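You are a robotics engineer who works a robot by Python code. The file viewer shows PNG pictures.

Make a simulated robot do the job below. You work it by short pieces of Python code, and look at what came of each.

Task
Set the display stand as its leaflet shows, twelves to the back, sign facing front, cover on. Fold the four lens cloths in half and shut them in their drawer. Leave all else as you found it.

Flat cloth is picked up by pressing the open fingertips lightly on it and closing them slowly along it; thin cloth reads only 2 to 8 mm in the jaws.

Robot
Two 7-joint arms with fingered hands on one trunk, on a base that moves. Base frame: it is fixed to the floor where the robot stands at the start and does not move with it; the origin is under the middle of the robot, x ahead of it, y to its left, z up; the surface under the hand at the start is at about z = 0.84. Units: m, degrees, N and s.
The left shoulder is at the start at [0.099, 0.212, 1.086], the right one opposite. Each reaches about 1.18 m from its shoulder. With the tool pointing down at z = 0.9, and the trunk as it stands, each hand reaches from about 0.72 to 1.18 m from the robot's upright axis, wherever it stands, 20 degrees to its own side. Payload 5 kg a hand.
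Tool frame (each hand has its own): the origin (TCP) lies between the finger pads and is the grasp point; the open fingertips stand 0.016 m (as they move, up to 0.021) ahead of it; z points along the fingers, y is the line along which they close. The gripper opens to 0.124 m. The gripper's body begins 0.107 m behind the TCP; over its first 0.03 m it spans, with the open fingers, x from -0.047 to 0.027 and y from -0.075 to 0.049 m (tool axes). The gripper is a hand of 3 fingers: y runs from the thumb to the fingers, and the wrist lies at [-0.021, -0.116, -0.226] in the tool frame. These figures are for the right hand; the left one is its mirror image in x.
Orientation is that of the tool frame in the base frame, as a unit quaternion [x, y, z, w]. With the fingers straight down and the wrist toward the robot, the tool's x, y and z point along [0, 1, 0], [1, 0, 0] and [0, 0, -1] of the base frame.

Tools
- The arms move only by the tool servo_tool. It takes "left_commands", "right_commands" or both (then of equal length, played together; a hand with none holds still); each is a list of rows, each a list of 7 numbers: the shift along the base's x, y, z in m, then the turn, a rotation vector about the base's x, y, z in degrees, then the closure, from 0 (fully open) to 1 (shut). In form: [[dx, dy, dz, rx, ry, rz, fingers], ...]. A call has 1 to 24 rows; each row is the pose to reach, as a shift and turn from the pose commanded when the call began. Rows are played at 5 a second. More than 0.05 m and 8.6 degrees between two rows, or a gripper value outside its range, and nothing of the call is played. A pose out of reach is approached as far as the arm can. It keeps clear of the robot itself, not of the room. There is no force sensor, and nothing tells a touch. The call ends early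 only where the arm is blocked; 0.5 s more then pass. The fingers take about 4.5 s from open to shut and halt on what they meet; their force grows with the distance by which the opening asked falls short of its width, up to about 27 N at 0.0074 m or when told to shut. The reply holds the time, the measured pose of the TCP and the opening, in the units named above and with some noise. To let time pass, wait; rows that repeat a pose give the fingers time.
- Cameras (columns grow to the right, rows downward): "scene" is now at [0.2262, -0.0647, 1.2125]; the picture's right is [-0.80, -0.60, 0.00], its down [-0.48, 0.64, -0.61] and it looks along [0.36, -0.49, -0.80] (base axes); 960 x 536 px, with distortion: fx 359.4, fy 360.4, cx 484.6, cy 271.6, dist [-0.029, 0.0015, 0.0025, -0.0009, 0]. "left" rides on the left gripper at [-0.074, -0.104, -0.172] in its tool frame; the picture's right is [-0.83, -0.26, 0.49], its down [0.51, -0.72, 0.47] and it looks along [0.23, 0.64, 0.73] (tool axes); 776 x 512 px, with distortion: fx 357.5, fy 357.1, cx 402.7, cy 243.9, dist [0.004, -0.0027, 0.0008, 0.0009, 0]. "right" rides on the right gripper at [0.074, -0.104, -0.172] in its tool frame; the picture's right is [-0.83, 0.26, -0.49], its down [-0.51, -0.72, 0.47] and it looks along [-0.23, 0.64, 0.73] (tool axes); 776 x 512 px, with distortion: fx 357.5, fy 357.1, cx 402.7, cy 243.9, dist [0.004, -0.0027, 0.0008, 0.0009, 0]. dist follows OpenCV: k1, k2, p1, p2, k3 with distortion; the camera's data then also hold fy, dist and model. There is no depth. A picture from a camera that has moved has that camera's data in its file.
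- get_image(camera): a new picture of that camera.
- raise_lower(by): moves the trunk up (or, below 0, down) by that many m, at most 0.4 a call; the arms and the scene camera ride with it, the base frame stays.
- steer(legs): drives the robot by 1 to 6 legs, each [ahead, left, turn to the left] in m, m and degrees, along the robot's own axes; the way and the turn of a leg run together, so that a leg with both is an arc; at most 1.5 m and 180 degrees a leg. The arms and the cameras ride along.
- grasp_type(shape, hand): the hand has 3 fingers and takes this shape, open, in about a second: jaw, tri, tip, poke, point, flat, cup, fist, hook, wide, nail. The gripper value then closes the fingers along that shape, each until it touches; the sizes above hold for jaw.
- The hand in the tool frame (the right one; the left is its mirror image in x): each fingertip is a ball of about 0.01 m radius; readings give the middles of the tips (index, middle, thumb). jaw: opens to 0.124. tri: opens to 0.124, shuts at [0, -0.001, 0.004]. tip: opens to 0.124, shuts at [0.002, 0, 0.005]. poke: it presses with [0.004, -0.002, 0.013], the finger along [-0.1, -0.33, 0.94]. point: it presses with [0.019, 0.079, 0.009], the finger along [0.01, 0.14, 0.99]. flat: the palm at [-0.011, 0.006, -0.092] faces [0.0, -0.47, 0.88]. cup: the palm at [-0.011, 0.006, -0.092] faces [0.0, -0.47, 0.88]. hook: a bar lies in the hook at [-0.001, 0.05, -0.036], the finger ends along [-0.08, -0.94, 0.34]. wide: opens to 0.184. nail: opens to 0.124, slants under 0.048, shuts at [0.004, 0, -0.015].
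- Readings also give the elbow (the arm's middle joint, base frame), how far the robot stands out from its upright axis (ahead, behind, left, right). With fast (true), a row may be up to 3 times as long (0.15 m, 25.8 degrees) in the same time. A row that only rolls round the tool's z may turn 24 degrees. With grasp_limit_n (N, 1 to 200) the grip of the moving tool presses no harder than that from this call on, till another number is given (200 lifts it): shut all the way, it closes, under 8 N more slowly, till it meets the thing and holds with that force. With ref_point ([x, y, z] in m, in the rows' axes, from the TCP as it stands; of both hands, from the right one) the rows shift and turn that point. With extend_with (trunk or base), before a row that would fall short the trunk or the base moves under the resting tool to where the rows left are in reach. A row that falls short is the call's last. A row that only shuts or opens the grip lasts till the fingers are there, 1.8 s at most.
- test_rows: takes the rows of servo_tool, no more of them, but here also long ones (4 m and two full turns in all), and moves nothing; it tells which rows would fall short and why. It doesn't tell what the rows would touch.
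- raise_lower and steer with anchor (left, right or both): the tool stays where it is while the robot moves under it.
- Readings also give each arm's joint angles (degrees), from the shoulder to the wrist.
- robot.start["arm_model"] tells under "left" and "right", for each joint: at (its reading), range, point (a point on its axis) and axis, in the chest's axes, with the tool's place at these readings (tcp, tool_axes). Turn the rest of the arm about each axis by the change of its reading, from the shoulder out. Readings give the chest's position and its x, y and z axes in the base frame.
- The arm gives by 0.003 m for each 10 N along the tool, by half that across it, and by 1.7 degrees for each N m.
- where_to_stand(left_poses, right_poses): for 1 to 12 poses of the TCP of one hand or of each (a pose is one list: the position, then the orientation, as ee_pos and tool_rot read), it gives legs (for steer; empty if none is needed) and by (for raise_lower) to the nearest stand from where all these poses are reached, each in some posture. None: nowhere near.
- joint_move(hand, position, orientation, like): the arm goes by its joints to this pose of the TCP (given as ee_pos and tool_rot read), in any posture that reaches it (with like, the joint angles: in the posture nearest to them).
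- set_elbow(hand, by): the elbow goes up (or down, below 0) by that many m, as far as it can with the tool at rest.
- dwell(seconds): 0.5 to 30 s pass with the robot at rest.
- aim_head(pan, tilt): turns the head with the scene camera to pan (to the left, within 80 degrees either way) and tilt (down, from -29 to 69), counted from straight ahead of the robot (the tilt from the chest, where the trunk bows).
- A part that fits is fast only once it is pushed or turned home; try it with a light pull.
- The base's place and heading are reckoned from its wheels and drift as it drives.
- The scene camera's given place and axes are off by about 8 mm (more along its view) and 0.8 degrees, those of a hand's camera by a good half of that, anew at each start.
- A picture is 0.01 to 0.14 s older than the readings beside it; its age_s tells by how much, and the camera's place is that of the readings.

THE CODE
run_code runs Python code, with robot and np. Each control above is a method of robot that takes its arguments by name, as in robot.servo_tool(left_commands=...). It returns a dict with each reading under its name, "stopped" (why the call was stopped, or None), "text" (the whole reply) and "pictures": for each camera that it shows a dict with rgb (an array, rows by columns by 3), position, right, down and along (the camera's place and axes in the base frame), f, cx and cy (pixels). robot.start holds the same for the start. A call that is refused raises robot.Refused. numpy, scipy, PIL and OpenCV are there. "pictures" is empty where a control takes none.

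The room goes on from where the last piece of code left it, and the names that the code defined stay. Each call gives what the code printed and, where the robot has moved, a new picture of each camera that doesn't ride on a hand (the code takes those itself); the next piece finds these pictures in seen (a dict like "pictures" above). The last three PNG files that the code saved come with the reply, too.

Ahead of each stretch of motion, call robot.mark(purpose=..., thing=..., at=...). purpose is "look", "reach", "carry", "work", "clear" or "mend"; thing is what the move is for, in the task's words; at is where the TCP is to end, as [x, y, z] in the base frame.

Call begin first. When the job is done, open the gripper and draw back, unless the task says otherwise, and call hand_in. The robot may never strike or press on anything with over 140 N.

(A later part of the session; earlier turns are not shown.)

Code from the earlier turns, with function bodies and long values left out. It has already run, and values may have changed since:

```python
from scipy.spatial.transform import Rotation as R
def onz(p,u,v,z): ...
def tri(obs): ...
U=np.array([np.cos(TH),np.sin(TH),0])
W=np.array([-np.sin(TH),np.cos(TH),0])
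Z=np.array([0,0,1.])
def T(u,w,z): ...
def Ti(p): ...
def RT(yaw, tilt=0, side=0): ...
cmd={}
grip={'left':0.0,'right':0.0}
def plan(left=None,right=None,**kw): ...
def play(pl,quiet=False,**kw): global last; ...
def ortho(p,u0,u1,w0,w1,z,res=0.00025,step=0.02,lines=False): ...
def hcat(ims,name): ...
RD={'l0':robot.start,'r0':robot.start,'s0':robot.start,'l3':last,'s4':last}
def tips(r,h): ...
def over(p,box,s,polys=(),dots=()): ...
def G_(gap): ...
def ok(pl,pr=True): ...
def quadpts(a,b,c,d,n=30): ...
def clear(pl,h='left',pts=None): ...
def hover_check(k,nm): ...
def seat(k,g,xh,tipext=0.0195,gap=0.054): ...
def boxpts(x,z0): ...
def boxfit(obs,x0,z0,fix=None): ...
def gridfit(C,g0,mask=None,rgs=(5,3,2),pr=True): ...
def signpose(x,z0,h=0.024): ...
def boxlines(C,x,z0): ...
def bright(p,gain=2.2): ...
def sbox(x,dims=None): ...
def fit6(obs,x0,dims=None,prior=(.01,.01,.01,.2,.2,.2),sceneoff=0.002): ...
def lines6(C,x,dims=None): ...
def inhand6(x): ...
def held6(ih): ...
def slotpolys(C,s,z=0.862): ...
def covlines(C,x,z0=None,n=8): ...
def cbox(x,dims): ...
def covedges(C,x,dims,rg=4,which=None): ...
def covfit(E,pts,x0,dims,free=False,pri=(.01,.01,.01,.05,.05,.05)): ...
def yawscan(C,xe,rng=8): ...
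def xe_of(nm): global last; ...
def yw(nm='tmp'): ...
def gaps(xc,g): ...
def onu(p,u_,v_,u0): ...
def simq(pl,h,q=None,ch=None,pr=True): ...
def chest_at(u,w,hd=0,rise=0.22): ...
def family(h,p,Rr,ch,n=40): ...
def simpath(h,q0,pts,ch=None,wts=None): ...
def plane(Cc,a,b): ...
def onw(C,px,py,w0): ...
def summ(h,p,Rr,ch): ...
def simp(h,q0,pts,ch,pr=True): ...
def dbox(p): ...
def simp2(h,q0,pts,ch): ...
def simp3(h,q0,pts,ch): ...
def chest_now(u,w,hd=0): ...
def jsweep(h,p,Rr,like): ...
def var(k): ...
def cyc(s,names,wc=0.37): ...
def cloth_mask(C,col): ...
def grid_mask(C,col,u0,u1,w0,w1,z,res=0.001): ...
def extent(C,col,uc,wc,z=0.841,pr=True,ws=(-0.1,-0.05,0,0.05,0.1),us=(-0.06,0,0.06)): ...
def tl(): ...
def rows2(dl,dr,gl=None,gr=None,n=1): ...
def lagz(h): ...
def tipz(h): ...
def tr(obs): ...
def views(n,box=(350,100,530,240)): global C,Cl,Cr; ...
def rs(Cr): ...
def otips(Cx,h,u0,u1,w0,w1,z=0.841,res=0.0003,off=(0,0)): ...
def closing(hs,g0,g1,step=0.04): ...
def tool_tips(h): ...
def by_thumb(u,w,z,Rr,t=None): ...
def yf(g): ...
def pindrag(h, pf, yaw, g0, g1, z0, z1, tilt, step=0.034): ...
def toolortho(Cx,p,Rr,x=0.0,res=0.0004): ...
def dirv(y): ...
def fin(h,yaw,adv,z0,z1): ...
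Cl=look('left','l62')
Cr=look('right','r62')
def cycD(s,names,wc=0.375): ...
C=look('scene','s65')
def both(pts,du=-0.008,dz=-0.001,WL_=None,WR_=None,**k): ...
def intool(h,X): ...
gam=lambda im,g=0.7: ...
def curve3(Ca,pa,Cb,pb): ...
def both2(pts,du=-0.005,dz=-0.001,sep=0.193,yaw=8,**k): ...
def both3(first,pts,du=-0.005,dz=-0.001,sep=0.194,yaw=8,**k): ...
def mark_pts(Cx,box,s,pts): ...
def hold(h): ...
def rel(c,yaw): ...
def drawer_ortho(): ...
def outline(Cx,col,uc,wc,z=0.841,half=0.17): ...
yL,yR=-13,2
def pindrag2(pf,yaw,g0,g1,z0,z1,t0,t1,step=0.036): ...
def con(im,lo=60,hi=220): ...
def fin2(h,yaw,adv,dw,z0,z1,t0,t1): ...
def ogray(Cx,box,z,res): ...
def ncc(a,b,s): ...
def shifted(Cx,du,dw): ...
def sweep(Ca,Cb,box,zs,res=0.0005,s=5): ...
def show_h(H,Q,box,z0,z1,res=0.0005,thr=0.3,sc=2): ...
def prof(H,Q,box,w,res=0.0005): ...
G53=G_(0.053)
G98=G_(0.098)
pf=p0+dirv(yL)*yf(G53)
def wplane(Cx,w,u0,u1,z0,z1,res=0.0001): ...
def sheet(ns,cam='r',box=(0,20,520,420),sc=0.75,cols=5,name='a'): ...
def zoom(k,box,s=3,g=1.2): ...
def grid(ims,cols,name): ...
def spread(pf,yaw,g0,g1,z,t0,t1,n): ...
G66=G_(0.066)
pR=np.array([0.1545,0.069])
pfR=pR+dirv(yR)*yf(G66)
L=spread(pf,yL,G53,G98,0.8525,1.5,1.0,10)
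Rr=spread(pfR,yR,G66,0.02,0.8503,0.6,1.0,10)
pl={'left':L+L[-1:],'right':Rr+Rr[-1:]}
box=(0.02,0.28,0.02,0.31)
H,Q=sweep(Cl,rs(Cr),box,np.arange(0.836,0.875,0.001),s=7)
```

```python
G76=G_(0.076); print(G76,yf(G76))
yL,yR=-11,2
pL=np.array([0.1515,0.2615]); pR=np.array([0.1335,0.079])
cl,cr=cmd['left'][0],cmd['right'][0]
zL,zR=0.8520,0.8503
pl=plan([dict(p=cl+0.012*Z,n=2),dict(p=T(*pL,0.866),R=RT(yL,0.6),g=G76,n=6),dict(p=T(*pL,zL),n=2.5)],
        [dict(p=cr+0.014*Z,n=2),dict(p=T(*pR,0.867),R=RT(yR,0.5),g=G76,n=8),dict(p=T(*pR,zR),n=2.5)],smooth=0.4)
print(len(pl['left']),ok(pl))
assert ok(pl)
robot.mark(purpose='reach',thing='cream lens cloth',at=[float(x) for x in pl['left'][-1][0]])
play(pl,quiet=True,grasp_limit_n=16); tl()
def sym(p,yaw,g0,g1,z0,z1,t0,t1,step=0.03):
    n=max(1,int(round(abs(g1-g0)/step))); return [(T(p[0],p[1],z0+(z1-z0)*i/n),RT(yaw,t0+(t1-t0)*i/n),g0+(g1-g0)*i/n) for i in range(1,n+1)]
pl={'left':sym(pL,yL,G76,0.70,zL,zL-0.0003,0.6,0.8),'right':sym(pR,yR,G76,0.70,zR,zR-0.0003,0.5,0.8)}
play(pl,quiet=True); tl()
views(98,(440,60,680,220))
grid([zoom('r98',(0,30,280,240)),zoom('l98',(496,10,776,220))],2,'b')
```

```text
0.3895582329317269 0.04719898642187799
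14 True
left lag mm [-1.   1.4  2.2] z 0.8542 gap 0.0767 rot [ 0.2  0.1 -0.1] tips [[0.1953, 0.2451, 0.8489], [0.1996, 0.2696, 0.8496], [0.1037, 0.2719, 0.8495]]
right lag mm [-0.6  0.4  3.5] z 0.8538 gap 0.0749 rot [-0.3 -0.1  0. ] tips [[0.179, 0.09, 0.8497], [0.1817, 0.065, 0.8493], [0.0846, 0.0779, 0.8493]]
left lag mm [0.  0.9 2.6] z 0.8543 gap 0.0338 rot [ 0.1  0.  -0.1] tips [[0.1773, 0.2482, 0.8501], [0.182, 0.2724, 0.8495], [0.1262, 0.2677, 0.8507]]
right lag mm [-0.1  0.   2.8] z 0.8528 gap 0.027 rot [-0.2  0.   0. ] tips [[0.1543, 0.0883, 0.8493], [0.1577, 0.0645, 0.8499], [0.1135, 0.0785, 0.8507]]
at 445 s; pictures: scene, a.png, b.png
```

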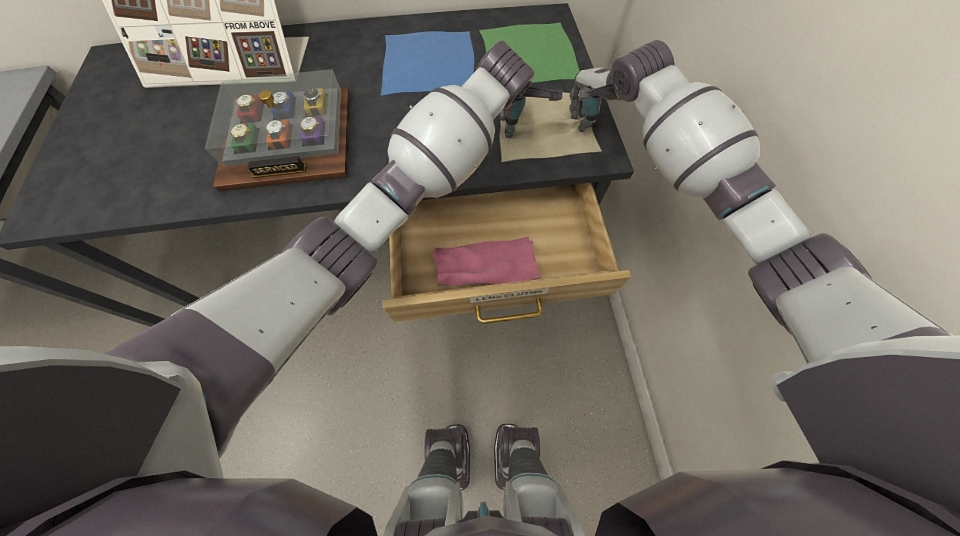

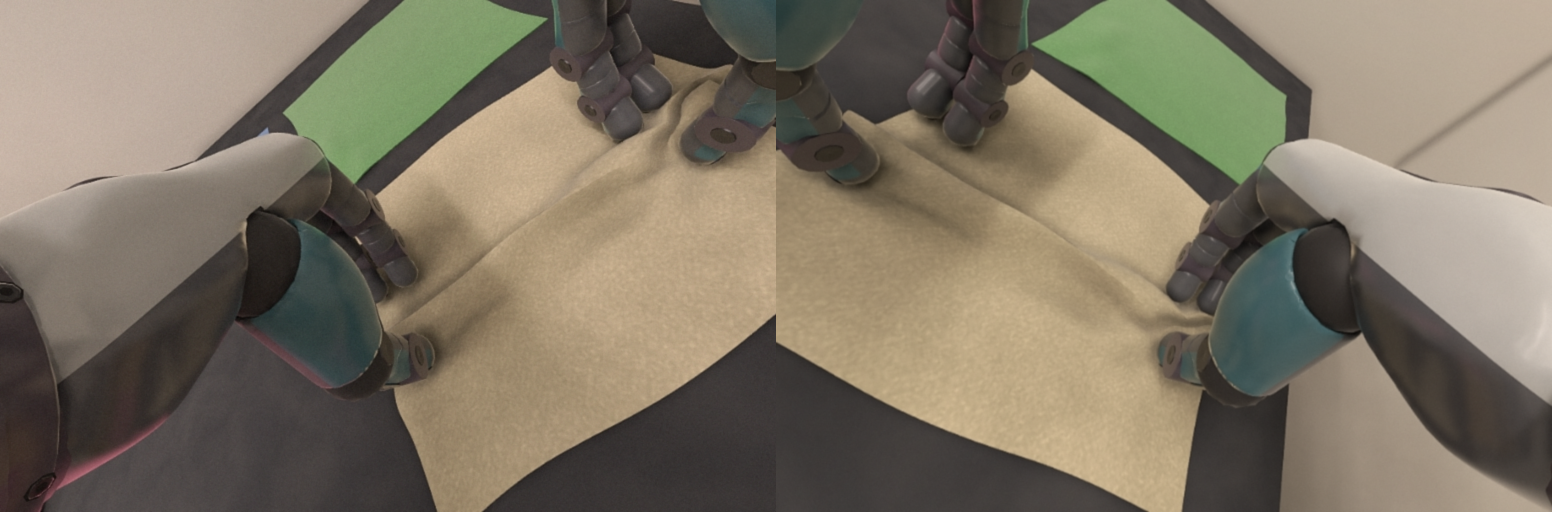

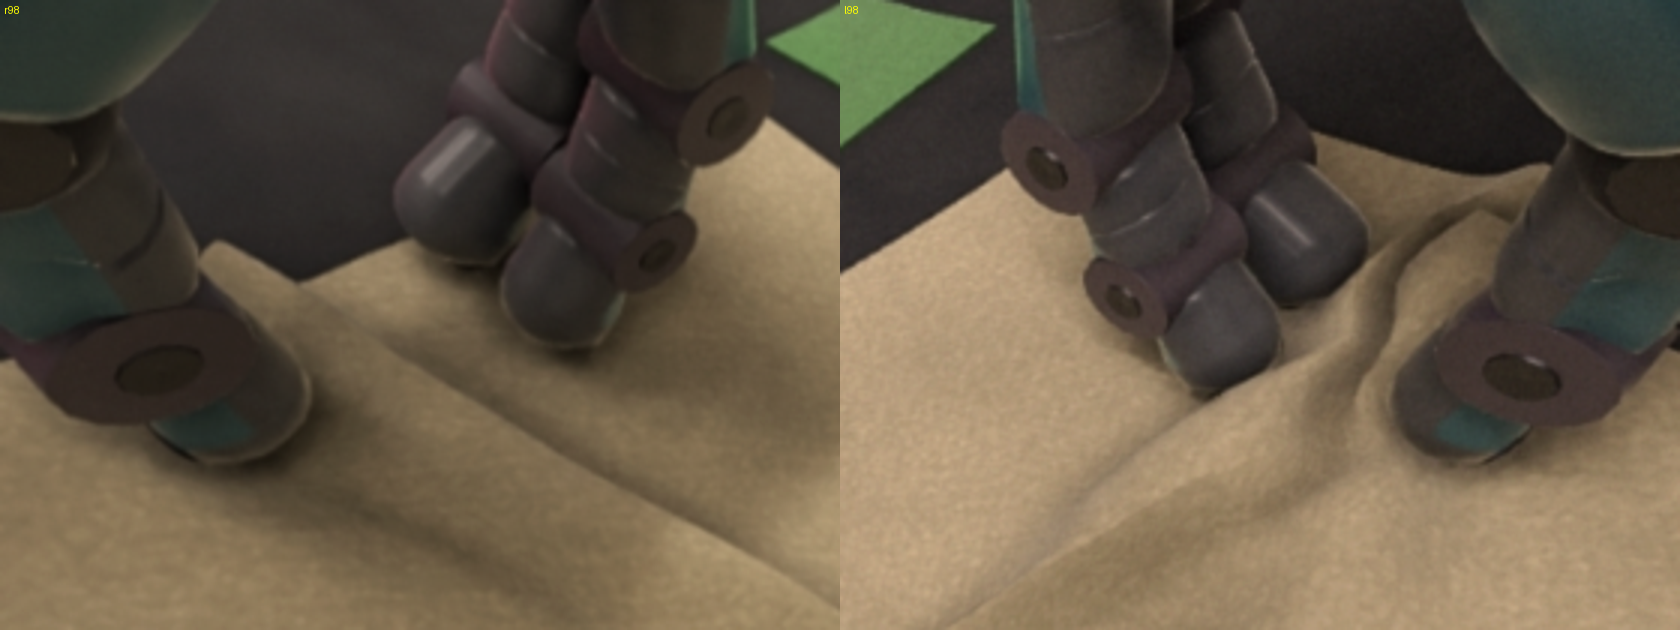

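```python
box=(0.05,0.25,0.02,0.31)
H,Q=sweep(Cl,rs(Cr),box,np.arange(0.836,0.885,0.001),s=6)
show_h(H,Q,box,0.838,0.872).save('a.png')
for w in (0.09,0.11,0.13,0.15,0.18,0.21,0.24): prof(H,Q,box,w)
for Cx in (C,Cl,rs(Cr)): extent(Cx,'cream',0.145,0.167,ws=(-0.1,-0.08,-0.05,0,0.05,0.08,0.1),us=(-0.06,-0.03,0,0.03))
hcat([ortho(Cl,-0.02,0.32,0.0,0.33,0.842,res=0.0005),ortho(rs(Cr),-0.02,0.32,0.0,0.33,0.842,res=0.0005)],'b')
```

```text
w 0.09 0.06:- 0.07:- 0.08:- 0.09:- 0.10:-2 0.11:-2 0.12:4 0.13:13 0.14:14 0.15:8 0.16:3 0.17:39 0.18:28 0.19:3 0.20:31 0.21:- 0.22:- 0.23:- 0.24:-
w 0.11 0.06:- 0.07:- 0.08:-3 0.09:-2 0.10:0 0.11:6 0.12:10 0.13:4 0.14:16 0.15:7 0.16:1 0.17:1 0.18:2 0.19:3 0.20:3 0.21:3 0.22:3 0.23:4 0.24:43
w 0.13 0.06:- 0.07:-3 0.08:0 0.09:0 0.10:4 0.11:7 0.12:45 0.13:42 0.14:29 0.15:14 0.16:3 0.17:2 0.18:3 0.19:2 0.20:3 0.21:3 0.22:4 0.23:21 0.24:15
w 0.15 0.06:- 0.07:- 0.08:- 0.09:-1 0.10:35 0.11:- 0.12:41 0.13:36 0.14:23 0.15:8 0.16:2 0.17:2 0.18:2 0.19:2 0.20:3 0.21:40 0.22:34 0.23:28 0.24:24
w 0.18 0.06:- 0.07:- 0.08:- 0.09:- 0.10:- 0.11:- 0.12:- 0.13:- 0.14:- 0.15:- 0.16:- 0.17:- 0.18:1 0.19:2 0.20:- 0.21:4 0.22:3 0.23:5 0.24:38
w 0.21 0.06:- 0.07:- 0.08:- 0.09:- 0.10:45 0.11:30 0.12:12 0.13:- 0.14:- 0.15:- 0.16:-4 0.17:- 0.18:38 0.19:- 0.20:23 0.21:- 0.22:6 0.23:10 0.24:39
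w 0.24 0.06:- 0.07:- 0.08:- 0.09:- 0.10:38 0.11:- 0.12:1 0.13:-4 0.14:- 0.15:27 0.16:6 0.17:6 0.18:45 0.19:10 0.20:40 0.21:40 0.22:- 0.23:- 0.24:-
  u front/back at w [0.067 0.087 0.117 0.167 0.217 0.247 0.267] [[0.0465, 0.1055], [0.0495, 0.2555], [0.0475, 0.2325], [0.0455, 0.2465], [0.0485, 0.1565], [0.0535, 0.1105], [0.0535, 0.1105]] 
  w right/left [[0.0565, 0.2925], [0.0905, 0.2905], [0.0975, 0.2095], [0.0975, 0.2795]]
  u front/back at w [0.067 0.087 0.117 0.167 0.217 0.247 0.267] [[nan, 0.1595], [nan, 0.2535], [nan, 0.2625], [0.0485, 0.2695], [0.0515, 0.2695], [0.0535, 0.1645], [0.0535, 0.2425]] 
  w right/left [[nan, 0.2925], [0.0905, 0.2925], [0.0515, 0.2575], [0.0385, 0.2785]]
  u front/back at w [0.067 0.087 0.117 0.167 0.217 0.247 0.267] [[nan, 0.1595], [0.0505, 0.1545], [0.0505, 0.2615], [0.0475, 0.2695], [0.0495, 0.2675], [nan, 0.2675], [nan, 0.1705]] 
  w right/left [[0.0565, nan], [0.0895, 0.2925], [0.0675, 0.2875], [0.0995, 0.2275]]
at 445 s; pictures: a.png, b.png
```

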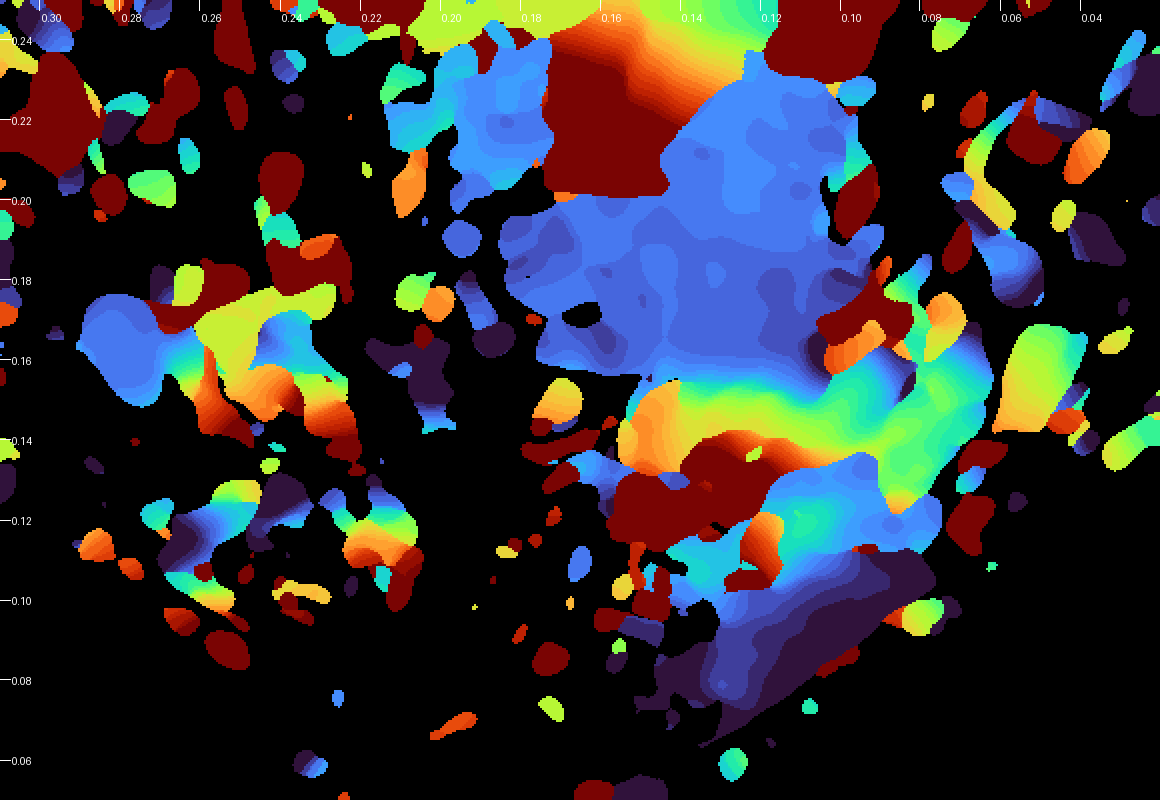

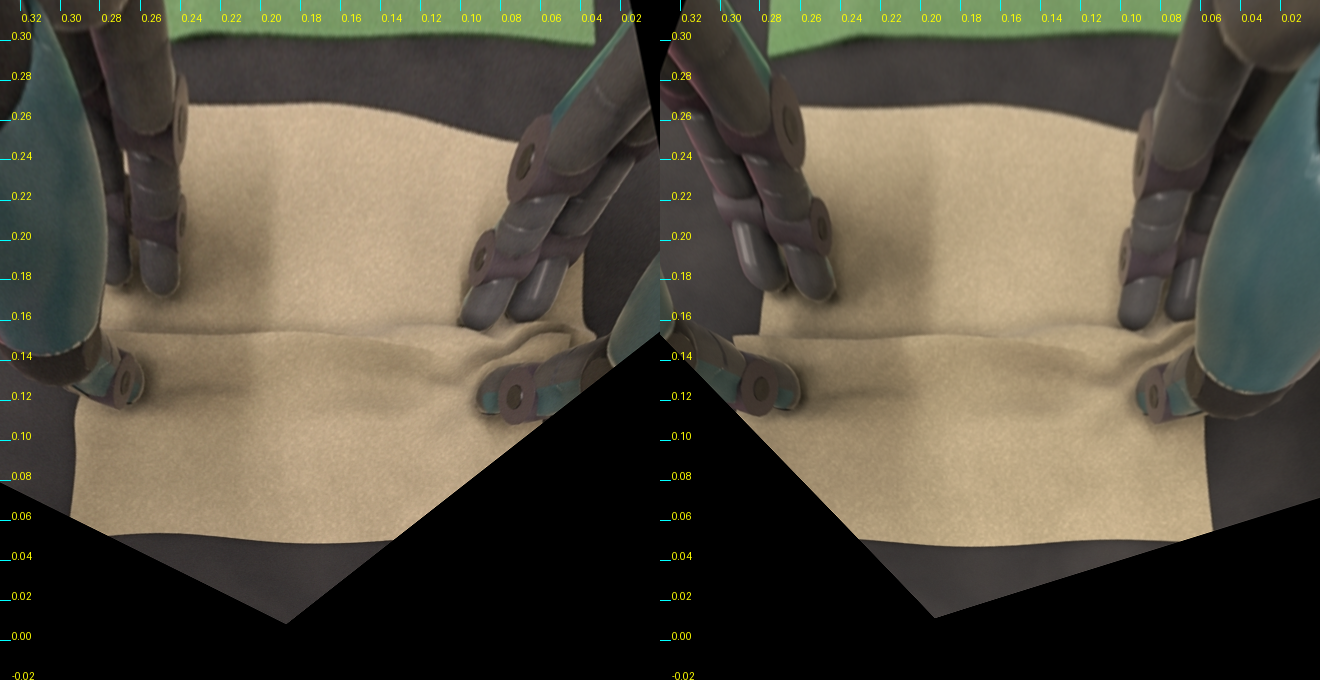

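```python
def thumbfix(h,yaw,g1,z1,t1,n,adv=0.0,t0=None):
    c=Ti(cmd[h][0]); g0=grip[h]; pt=c[:2]-dirv(yaw)*yf(g0); out=[]
    y=cmd[h][1].apply([0,1,0]); t0=np.degrees(np.arcsin(y[2]))
    for i in range(1,n+1):
        s=i/n; g=g0+(g1-g0)*s; p=pt+dirv(yaw)*(yf(g)+adv*s)
        out.append((T(p[0],p[1],c[2]+(z1-c[2])*s),RT(yaw,t0+(t1-t0)*s),g))
    return out
def shift(row,d,n,dz=0):
    return [(row[0]+(d[0]*U+d[1]*W+dz*Z)*i/n,row[1],row[2]) for i in range(1,n+1)]
L=thumbfix('left',yL,0.84,0.8515,0.3,5); Rr=thumbfix('right',yR,0.78,0.8503,0.5,5)
L+=shift(L[-1],(0.026,-0.002),7); Rr+=shift(Rr[-1],(0.023,-0.001),7)
pl={'left':L,'right':Rr}
print(ok(pl))
robot.mark(purpose='reach',thing='cream lens cloth',at=[float(x) for x in pl['left'][-1][0]])
play(pl,quiet=True); tl()
views(99,(440,60,680,220))
grid([zoom('r99',(0,30,280,240)),zoom('l99',(496,10,776,220))],2,'b')
for Cx in (C,Cl,rs(Cr)): extent(Cx,'cream',0.165,0.167,ws=(-0.1,-0.08,-0.05,0,0.05,0.08,0.1),us=(-0.06,-0.03,0,0.03))
```

```text
True
left lag mm [-1.8  0.8  2.8] z 0.8543 gap 0.0137 rot [ 0.1  0.1 -0.1] tips [[0.1799, 0.2502, 0.8495], [0.1854, 0.2745, 0.851], [0.148, 0.2661, 0.85]]
right lag mm [-1.8  0.7  3.7] z 0.854 gap 0.0288 rot [-0.1  0.2 -0.2] tips [[0.1726, 0.0877, 0.8485], [0.1731, 0.0645, 0.849], [0.1206, 0.0779, 0.85]]
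  u front/back at w [0.067 0.087 0.117 0.167 0.217 0.247 0.267] [[0.0435, 0.1155], [0.0465, 0.2515], [0.0475, 0.2575], [0.0515, 0.2665], [0.0585, 0.2195], [0.0625, 0.1265], [0.0625, 0.1265]] 
  w right/left [[0.0605, 0.2945], [0.0975, 0.2895], [0.0865, 0.2035], [0.0975, 0.2035]]
  u front/back at w [0.067 0.087 0.117 0.167 0.217 0.247 0.267] [[0.1455, 0.1695], [nan, 0.2485], [nan, 0.2565], [0.0525, 0.2645], [0.0585, 0.2615], [0.0635, 0.1655], [0.0655, 0.1735]] 
  w right/left [[nan, 0.2935], [0.0905, 0.2885], [0.0385, 0.2495], [0.0375, 0.2285]]
  u front/back at w [0.067 0.087 0.117 0.167 0.217 0.247 0.267] [[nan, 0.1655], [nan, 0.1705], [nan, 0.2565], [0.0505, 0.2635], [0.0575, 0.2595], [nan, 0.2585], [nan, 0.1335]] 
  w right/left [[0.0595, nan], [0.0955, 0.2885], [0.0655, 0.2265], [0.0985, 0.2075]]
at 448 s; pictures: scene, a.png, b.png
```

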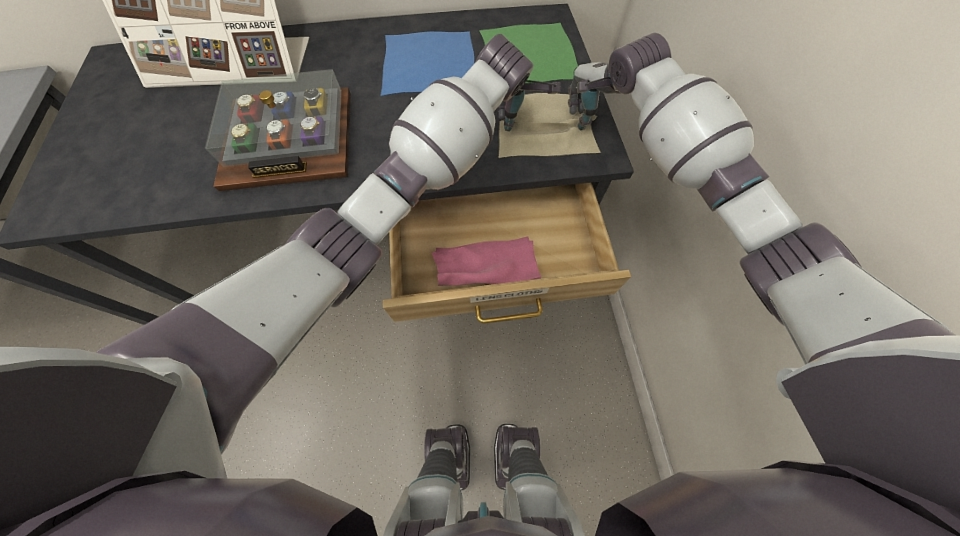

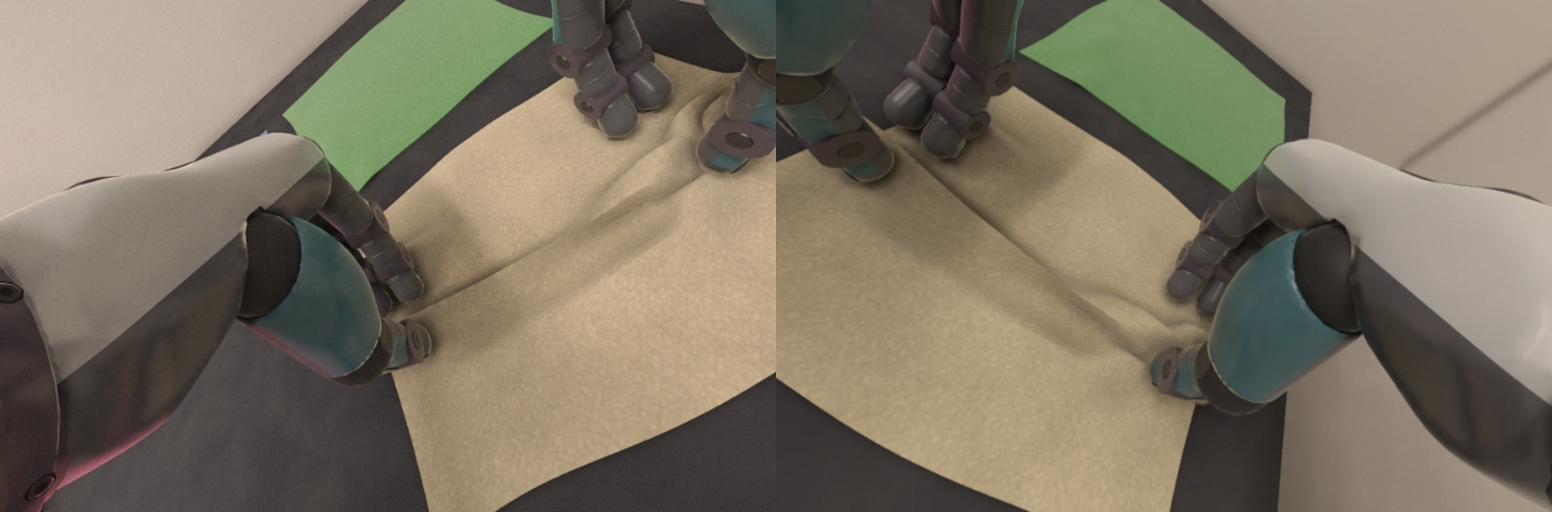

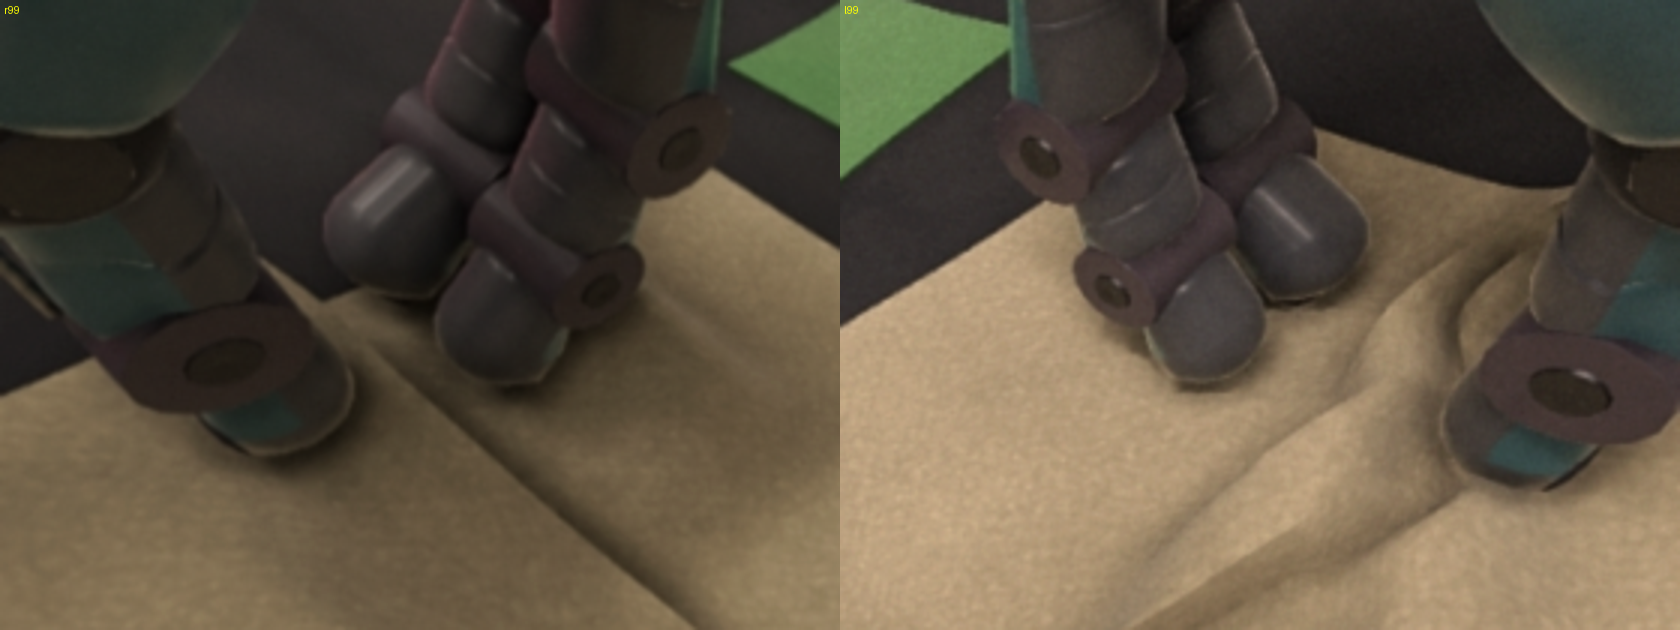

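```python
def move_tips(h,yaw,g1,dc,z1,t1,n):
    c=Ti(cmd[h][0]); g0=grip[h]; y=cmd[h][1].apply([0,1,0]); t0=np.degrees(np.arcsin(y[2])); out=[]
    for i in range(1,n+1):
        s=i/n; p=c[:2]+dirv(yaw)*dc*s
        out.append((T(p[0],p[1],z1),RT(yaw,t0+(t1-t0)*s),g0+(g1-g0)*s))
    return out
zl,zr=0.8533,0.8520
L=[(T(*Ti(cmd['left'][0])[:2],zl),cmd['left'][1],grip['left'])]+move_tips('left',yL,0.58,-0.006,zl,0.3,8)
Rr=[(T(*Ti(cmd['right'][0])[:2],zr),cmd['right'][1],grip['right'])]+move_tips('right',yR,0.50,-0.012,zr,0.3,8)
pl={'left':L,'right':Rr}
robot.mark(purpose='mend',thing='cream lens cloth',at=[float(x) for x in pl['left'][-1][0]])
play(pl,quiet=True); tl()
views(100,(440,60,680,220))
grid([zoom('r100',(0,30,280,240)),zoom('l100',(496,10,776,220))],2,'b')
for Cx in (C,Cl,rs(Cr)): extent(Cx,'cream',0.155,0.167,ws=(-0.1,-0.08,-0.05,0,0.05,0.08,0.1),us=(-0.06,-0.03,0,0.03))
```

```text
left lag mm [0.  1.3 0.6] z 0.8539 gap 0.0526 rot [ 0.1  0.1 -0.1] tips [[0.1959, 0.2483, 0.8489], [0.2003, 0.2734, 0.8507], [0.1267, 0.2711, 0.8507]]
right lag mm [-0.5 -0.3  2. ] z 0.854 gap 0.063 rot [-0.2 -0.2 -0.1] tips [[0.1794, 0.0865, 0.8497], [0.1807, 0.0616, 0.8489], [0.0945, 0.0764, 0.8505]]
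  u front/back at w [0.067 0.087 0.117 0.167 0.217 0.247 0.267] [[0.0315, 0.1695], [0.0375, 0.2515], [0.0445, 0.2515], [0.0515, 0.2655], [0.0615, 0.1905], [0.0625, 0.1205], [0.0625, 0.1065]] 
  w right/left [[0.0895, 0.2955], [0.0795, 0.2935], [0.0765, 0.2005], [0.0975, 0.2755]]
  u front/back at w [0.067 0.087 0.117 0.167 0.217 0.247 0.267] [[0.1175, 0.1785], [0.1095, 0.2485], [nan, 0.2575], [0.0545, 0.2645], [0.0605, 0.2625], [0.0635, 0.1845], [0.0635, 0.2605]] 
  w right/left [[nan, 0.2955], [nan, 0.2535], [0.0285, 0.2825], [0.0385, 0.2765]]
  u front/back at w [0.067 0.087 0.117 0.167 0.217 0.247 0.267] [[nan, 0.1785], [nan, 0.1785], [0.0475, 0.2575], [0.0535, 0.2635], [0.0585, 0.2605], [nan, 0.2585], [nan, 0.1875]] 
  w right/left [[0.0855, nan], [0.0675, 0.2425], [0.0625, 0.2935], [0.0985, 0.2765]]
at 450 s; pictures: scene, a.png, b.png
```

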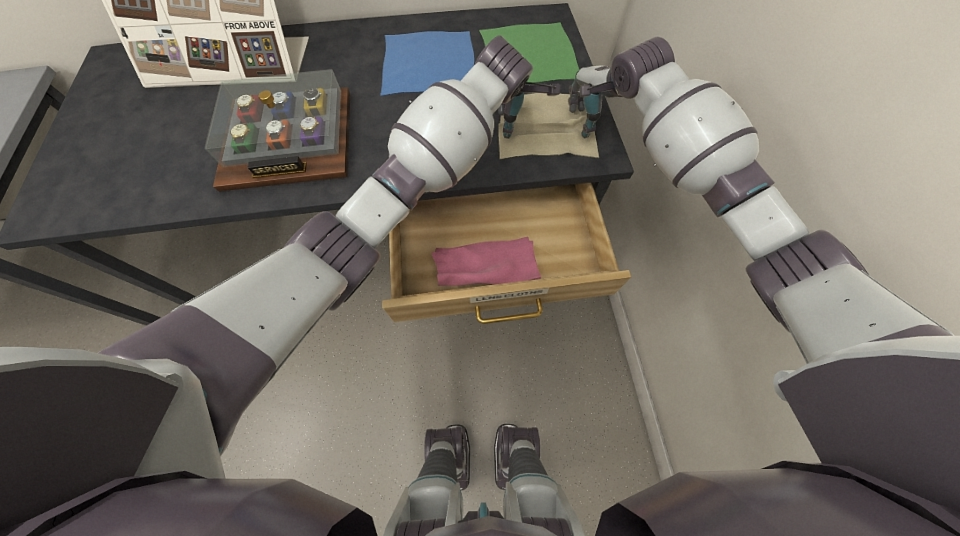

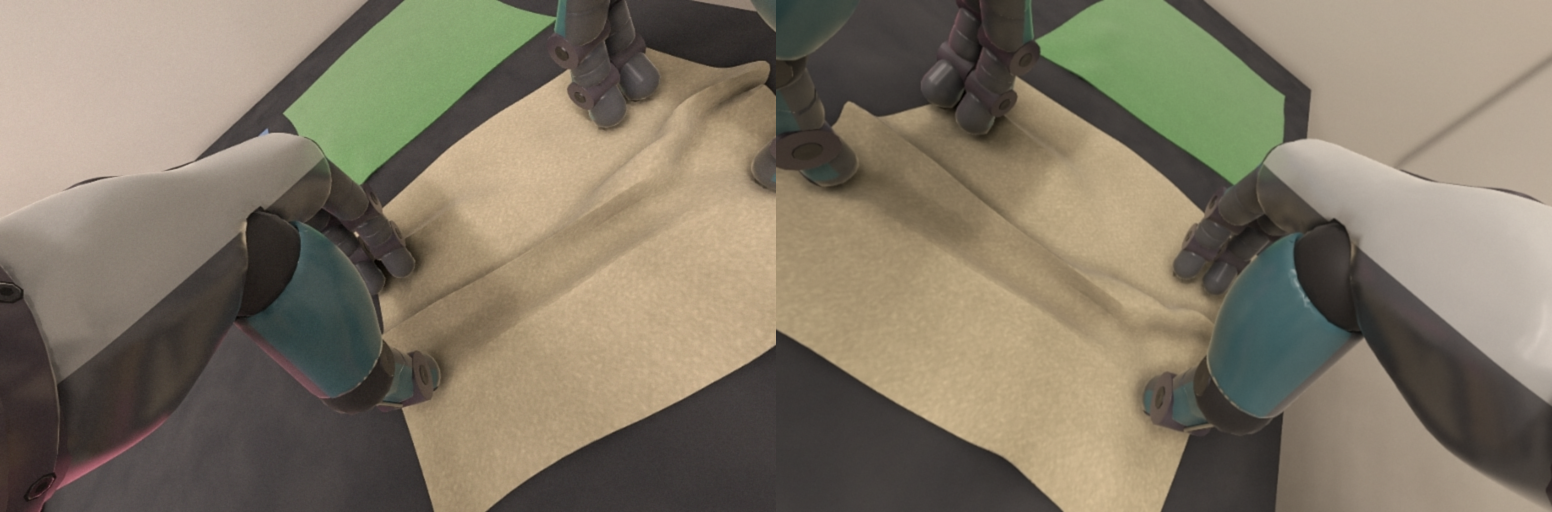

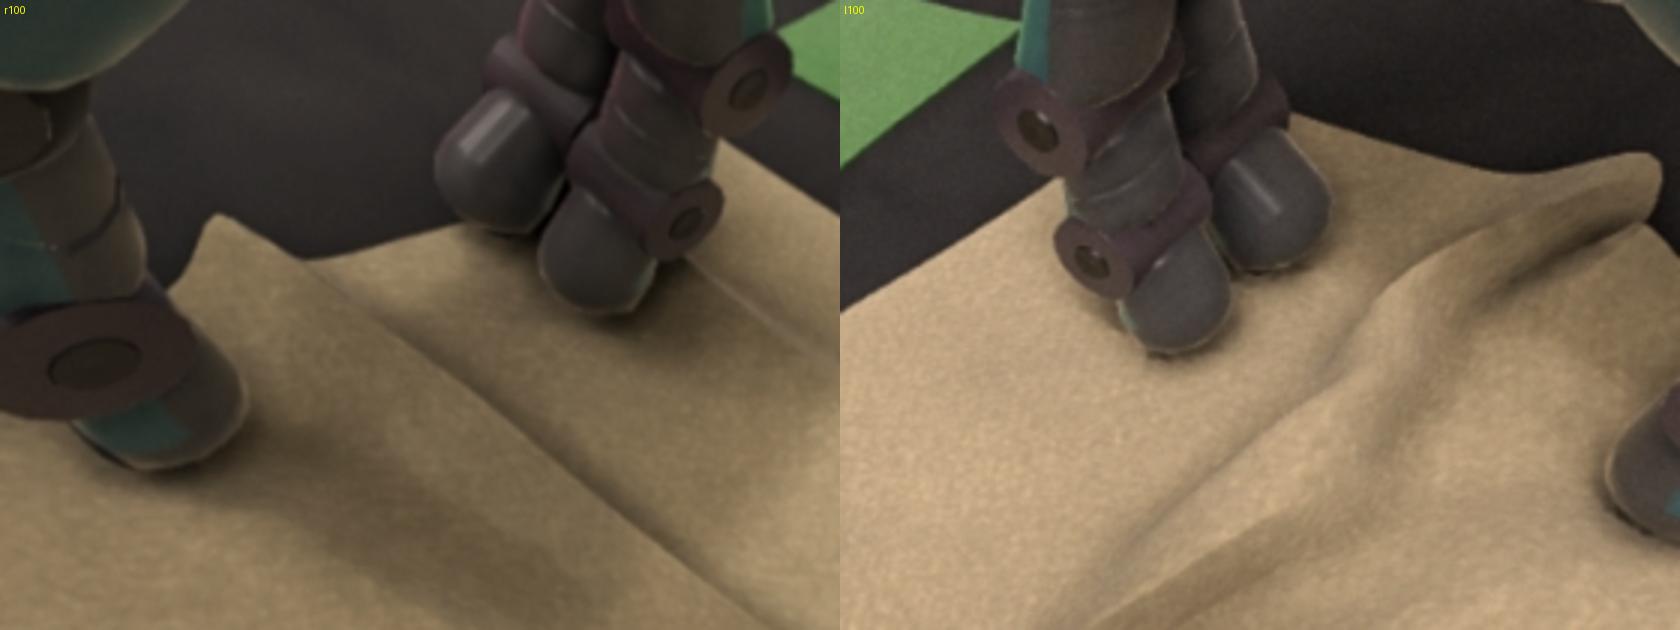

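```python
con(over(Cl,(370,40,776,400),3)).save('a.png') if False else gam(over(Cl,(370,40,776,400),3),1.0).save('a.png')
gam(over(Cr,(40,80,460,380),3),1.0).save('b.png')
hcat([ortho(Cl,0.08,0.24,0.02,0.33,0.858,res=0.0003),ortho(rs(Cr),0.08,0.24,0.02,0.33,0.858,res=0.0003)],'c')
```

```text
at 450 s; pictures: a.png, b.png
```

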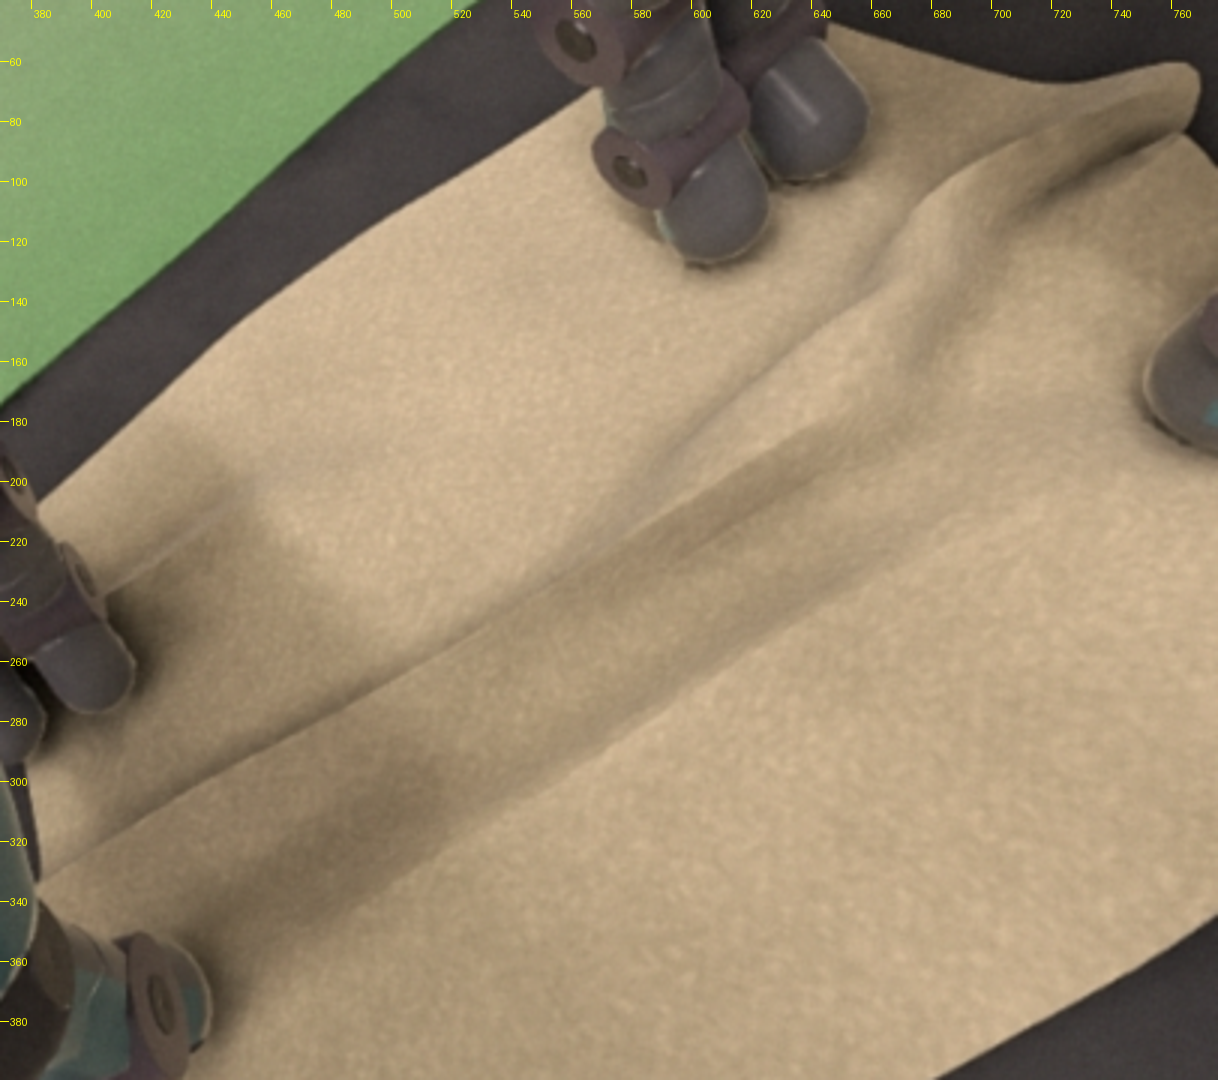

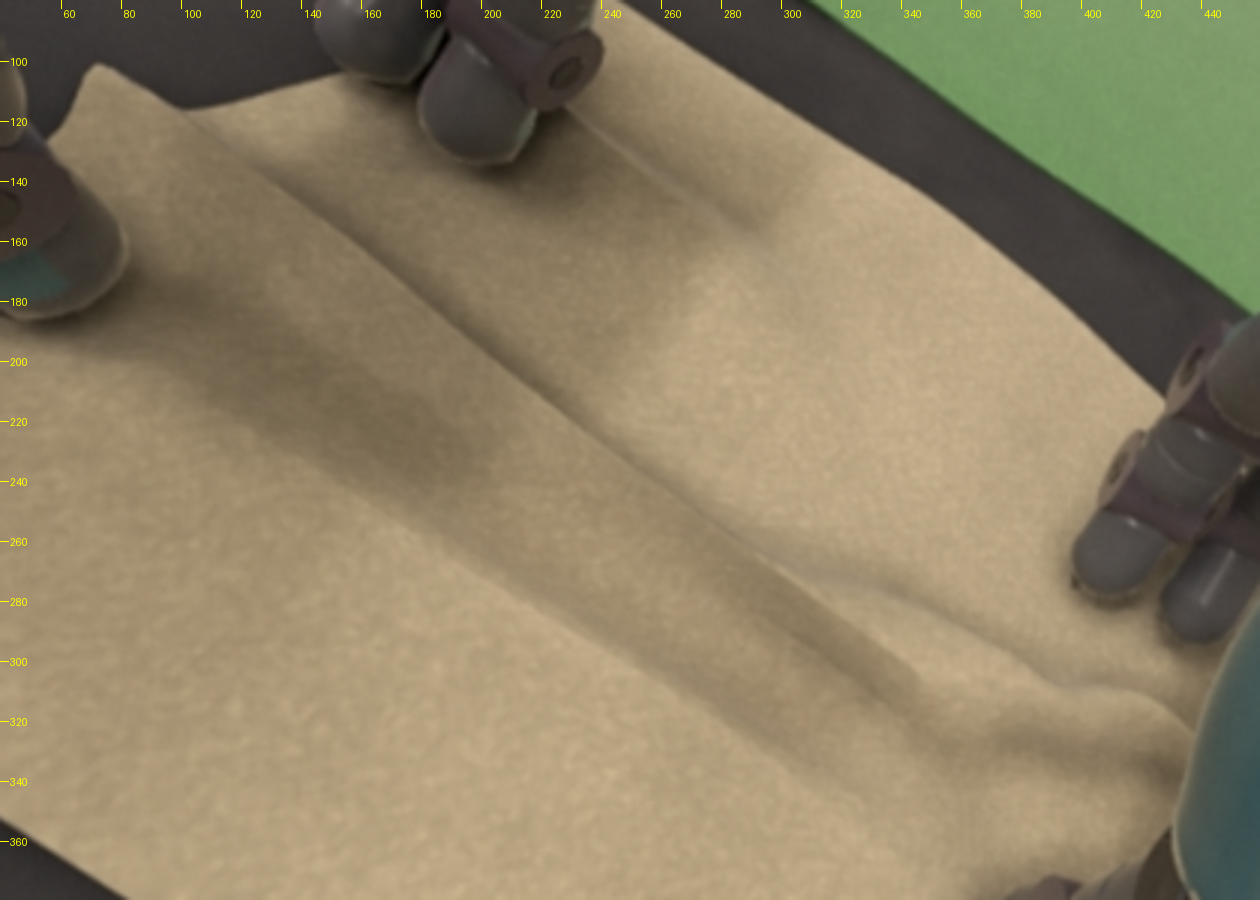

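```python
X,e=tri([(rs(Cr),72,101),(Cl,378,337)]); print(Ti(X),e)
for z in (0.85,0.855,0.86,0.865,0.87):
    print(z,[Ti(onz(rs(Cr),u,v,z))[:2].tolist() for u,v in ((72,101),(140,147),(200,193),(280,258))],[Ti(onz(Cl,u,v,z))[:2].tolist() for u,v in ((384,333),(440,300),(500,265))])
print('foot',[Ti(onz(rs(Cr),u,v,0.842))[:2].tolist() for u,v in ((55,125),(100,205),(180,258),(280,320),(100,116),(130,112))])
print('right edge',[Ti(onz(Cl,u,v,0.842))[:2].tolist() for u,v in ((646,48),(690,62),(725,67))])
con(over(C,(480,80,620,170),8)).save('a.png')
```

```text
[0.1457 0.2753 0.8707] [[2.9, -3.0], [1.9, 2.9]]
0.85 [[0.1578, 0.2905], [0.1552, 0.2537], [0.1498, 0.2172], [0.1402, 0.1647]] [[0.1611, 0.2792], [0.1548, 0.2395], [0.1484, 0.2005]]
0.855 [[0.1544, 0.2867], [0.1518, 0.251], [0.1466, 0.2154], [0.1373, 0.1644]] [[0.1578, 0.2773], [0.1517, 0.2388], [0.1454, 0.2009]]
0.86 [[0.1509, 0.2829], [0.1484, 0.2482], [0.1433, 0.2137], [0.1343, 0.1642]] [[0.1545, 0.2755], [0.1485, 0.2381], [0.1425, 0.2012]]
0.865 [[0.1474, 0.279], [0.145, 0.2454], [0.1401, 0.2119], [0.1313, 0.1639]] [[0.1512, 0.2736], [0.1454, 0.2373], [0.1395, 0.2016]]
0.87 [[0.144, 0.2752], [0.1416, 0.2426], [0.1368, 0.2102], [0.1284, 0.1637]] [[0.1479, 0.2718], [0.1423, 0.2366], [0.1366, 0.202]]
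foot [[0.146, 0.2897], [0.121, 0.2465], [0.117, 0.204], [0.1134, 0.1473], [0.1644, 0.2829], [0.1772, 0.2769]]
right edge [[0.2117, 0.038], [0.181, 0.0392], [0.1634, 0.0363]]
at 450 s; pictures: a.png
```

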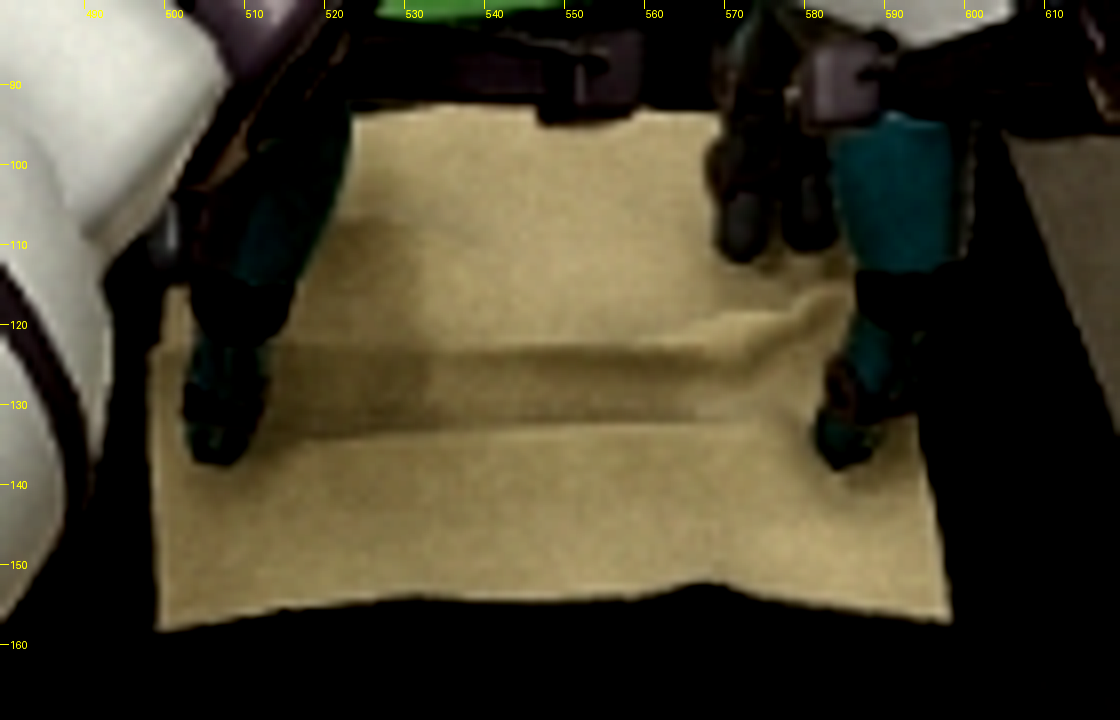

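```python
def spread2(h,yaw,g1,z0,z1,t0,t1,n,extra=0):
    c=Ti(cmd[h][0]); g0=grip[h]; pf=c[:2]+dirv(yaw)*yf(g0); out=[(T(c[0],c[1],z0),RT(yaw,t0),g0)]
    for i in range(1,n+1):
        s=i/n; g=g0+(g1-g0)*s; p=pf-dirv(yaw)*(yf(g)+extra*s)
        out.append((T(p[0],p[1],z0+(z1-z0)*s),RT(yaw,t0+(t1-t0)*s),g))
    return out
L=spread2('left',yL,0.02,0.8518,0.8503,1.0,1.2,12,0.002); Rr=spread2('right',yR,0.02,0.8503,0.8490,1.0,1.2,12,0.010)
pl={'left':L,'right':Rr}; print(ok(pl))
robot.mark(purpose='mend',thing='cream lens cloth',at=[float(x) for x in pl['left'][-1][0]])
play(pl,quiet=True); tl()
views(101,(440,60,680,220))
for Cx in (C,Cl,rs(Cr)): extent(Cx,'cream',0.135,0.167,ws=(-0.1,-0.08,-0.05,0,0.05,0.08,0.1),us=(-0.06,-0.03,0,0.03))
hcat([ortho(Cl,-0.02,0.32,0.0,0.33,0.842,res=0.0005),ortho(rs(Cr),-0.02,0.32,0.0,0.33,0.842,res=0.0005),ortho(C,-0.02,0.32,0.0,0.33,0.842,res=0.0005)],'b')
```

```text
True
left lag mm [-1.1  1.4  1. ] z 0.8513 gap 0.1148 rot [ 0.2  0.2 -0.1] tips [[0.192, 0.2486, 0.8488], [0.199, 0.2728, 0.8482], [0.0475, 0.2868, 0.8516]]
right lag mm [-0.5  0.1  2.9] z 0.8519 gap 0.1145 rot [-0.2  0.3 -0.1] tips [[0.1686, 0.0866, 0.8491], [0.1702, 0.0624, 0.8475], [0.0226, 0.0737, 0.8512]]
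  u front/back at w [0.067 0.087 0.117 0.167 0.217 0.247 0.267] [[-0.0015, 0.1565], [0.0035, 0.2205], [0.0075, 0.2025], [0.0175, 0.2025], [0.0245, 0.1925], [0.0285, 0.1315], [0.0315, 0.0395]] 
  w right/left [[0.0725, 0.2645], [0.0615, 0.2945], [0.0575, 0.2895], [0.0945, 0.2845]]
  u front/back at w [0.067 0.087 0.117 0.167 0.217 0.247 0.267] [[nan, 0.1645], [nan, 0.2205], [nan, 0.2275], [0.0195, 0.2385], [0.0265, 0.2385], [0.0295, 0.1795], [0.0305, 0.1865]] 
  w right/left [[nan, 0.2815], [0.0445, 0.2935], [0.0435, 0.2885], [0.0435, 0.2825]]
  u front/back at w [0.067 0.087 0.117 0.167 0.217 0.247 0.267] [[nan, 0.1655], [nan, 0.1655], [0.0105, 0.2275], [0.0175, 0.2365], [0.0235, 0.2375], [nan, 0.2395], [nan, 0.2415]] 
  w right/left [[0.0635, nan], [0.0575, 0.2935], [0.0555, 0.2885], [0.0485, 0.2835]]
at 454 s; pictures: scene, a.png, b.png
```

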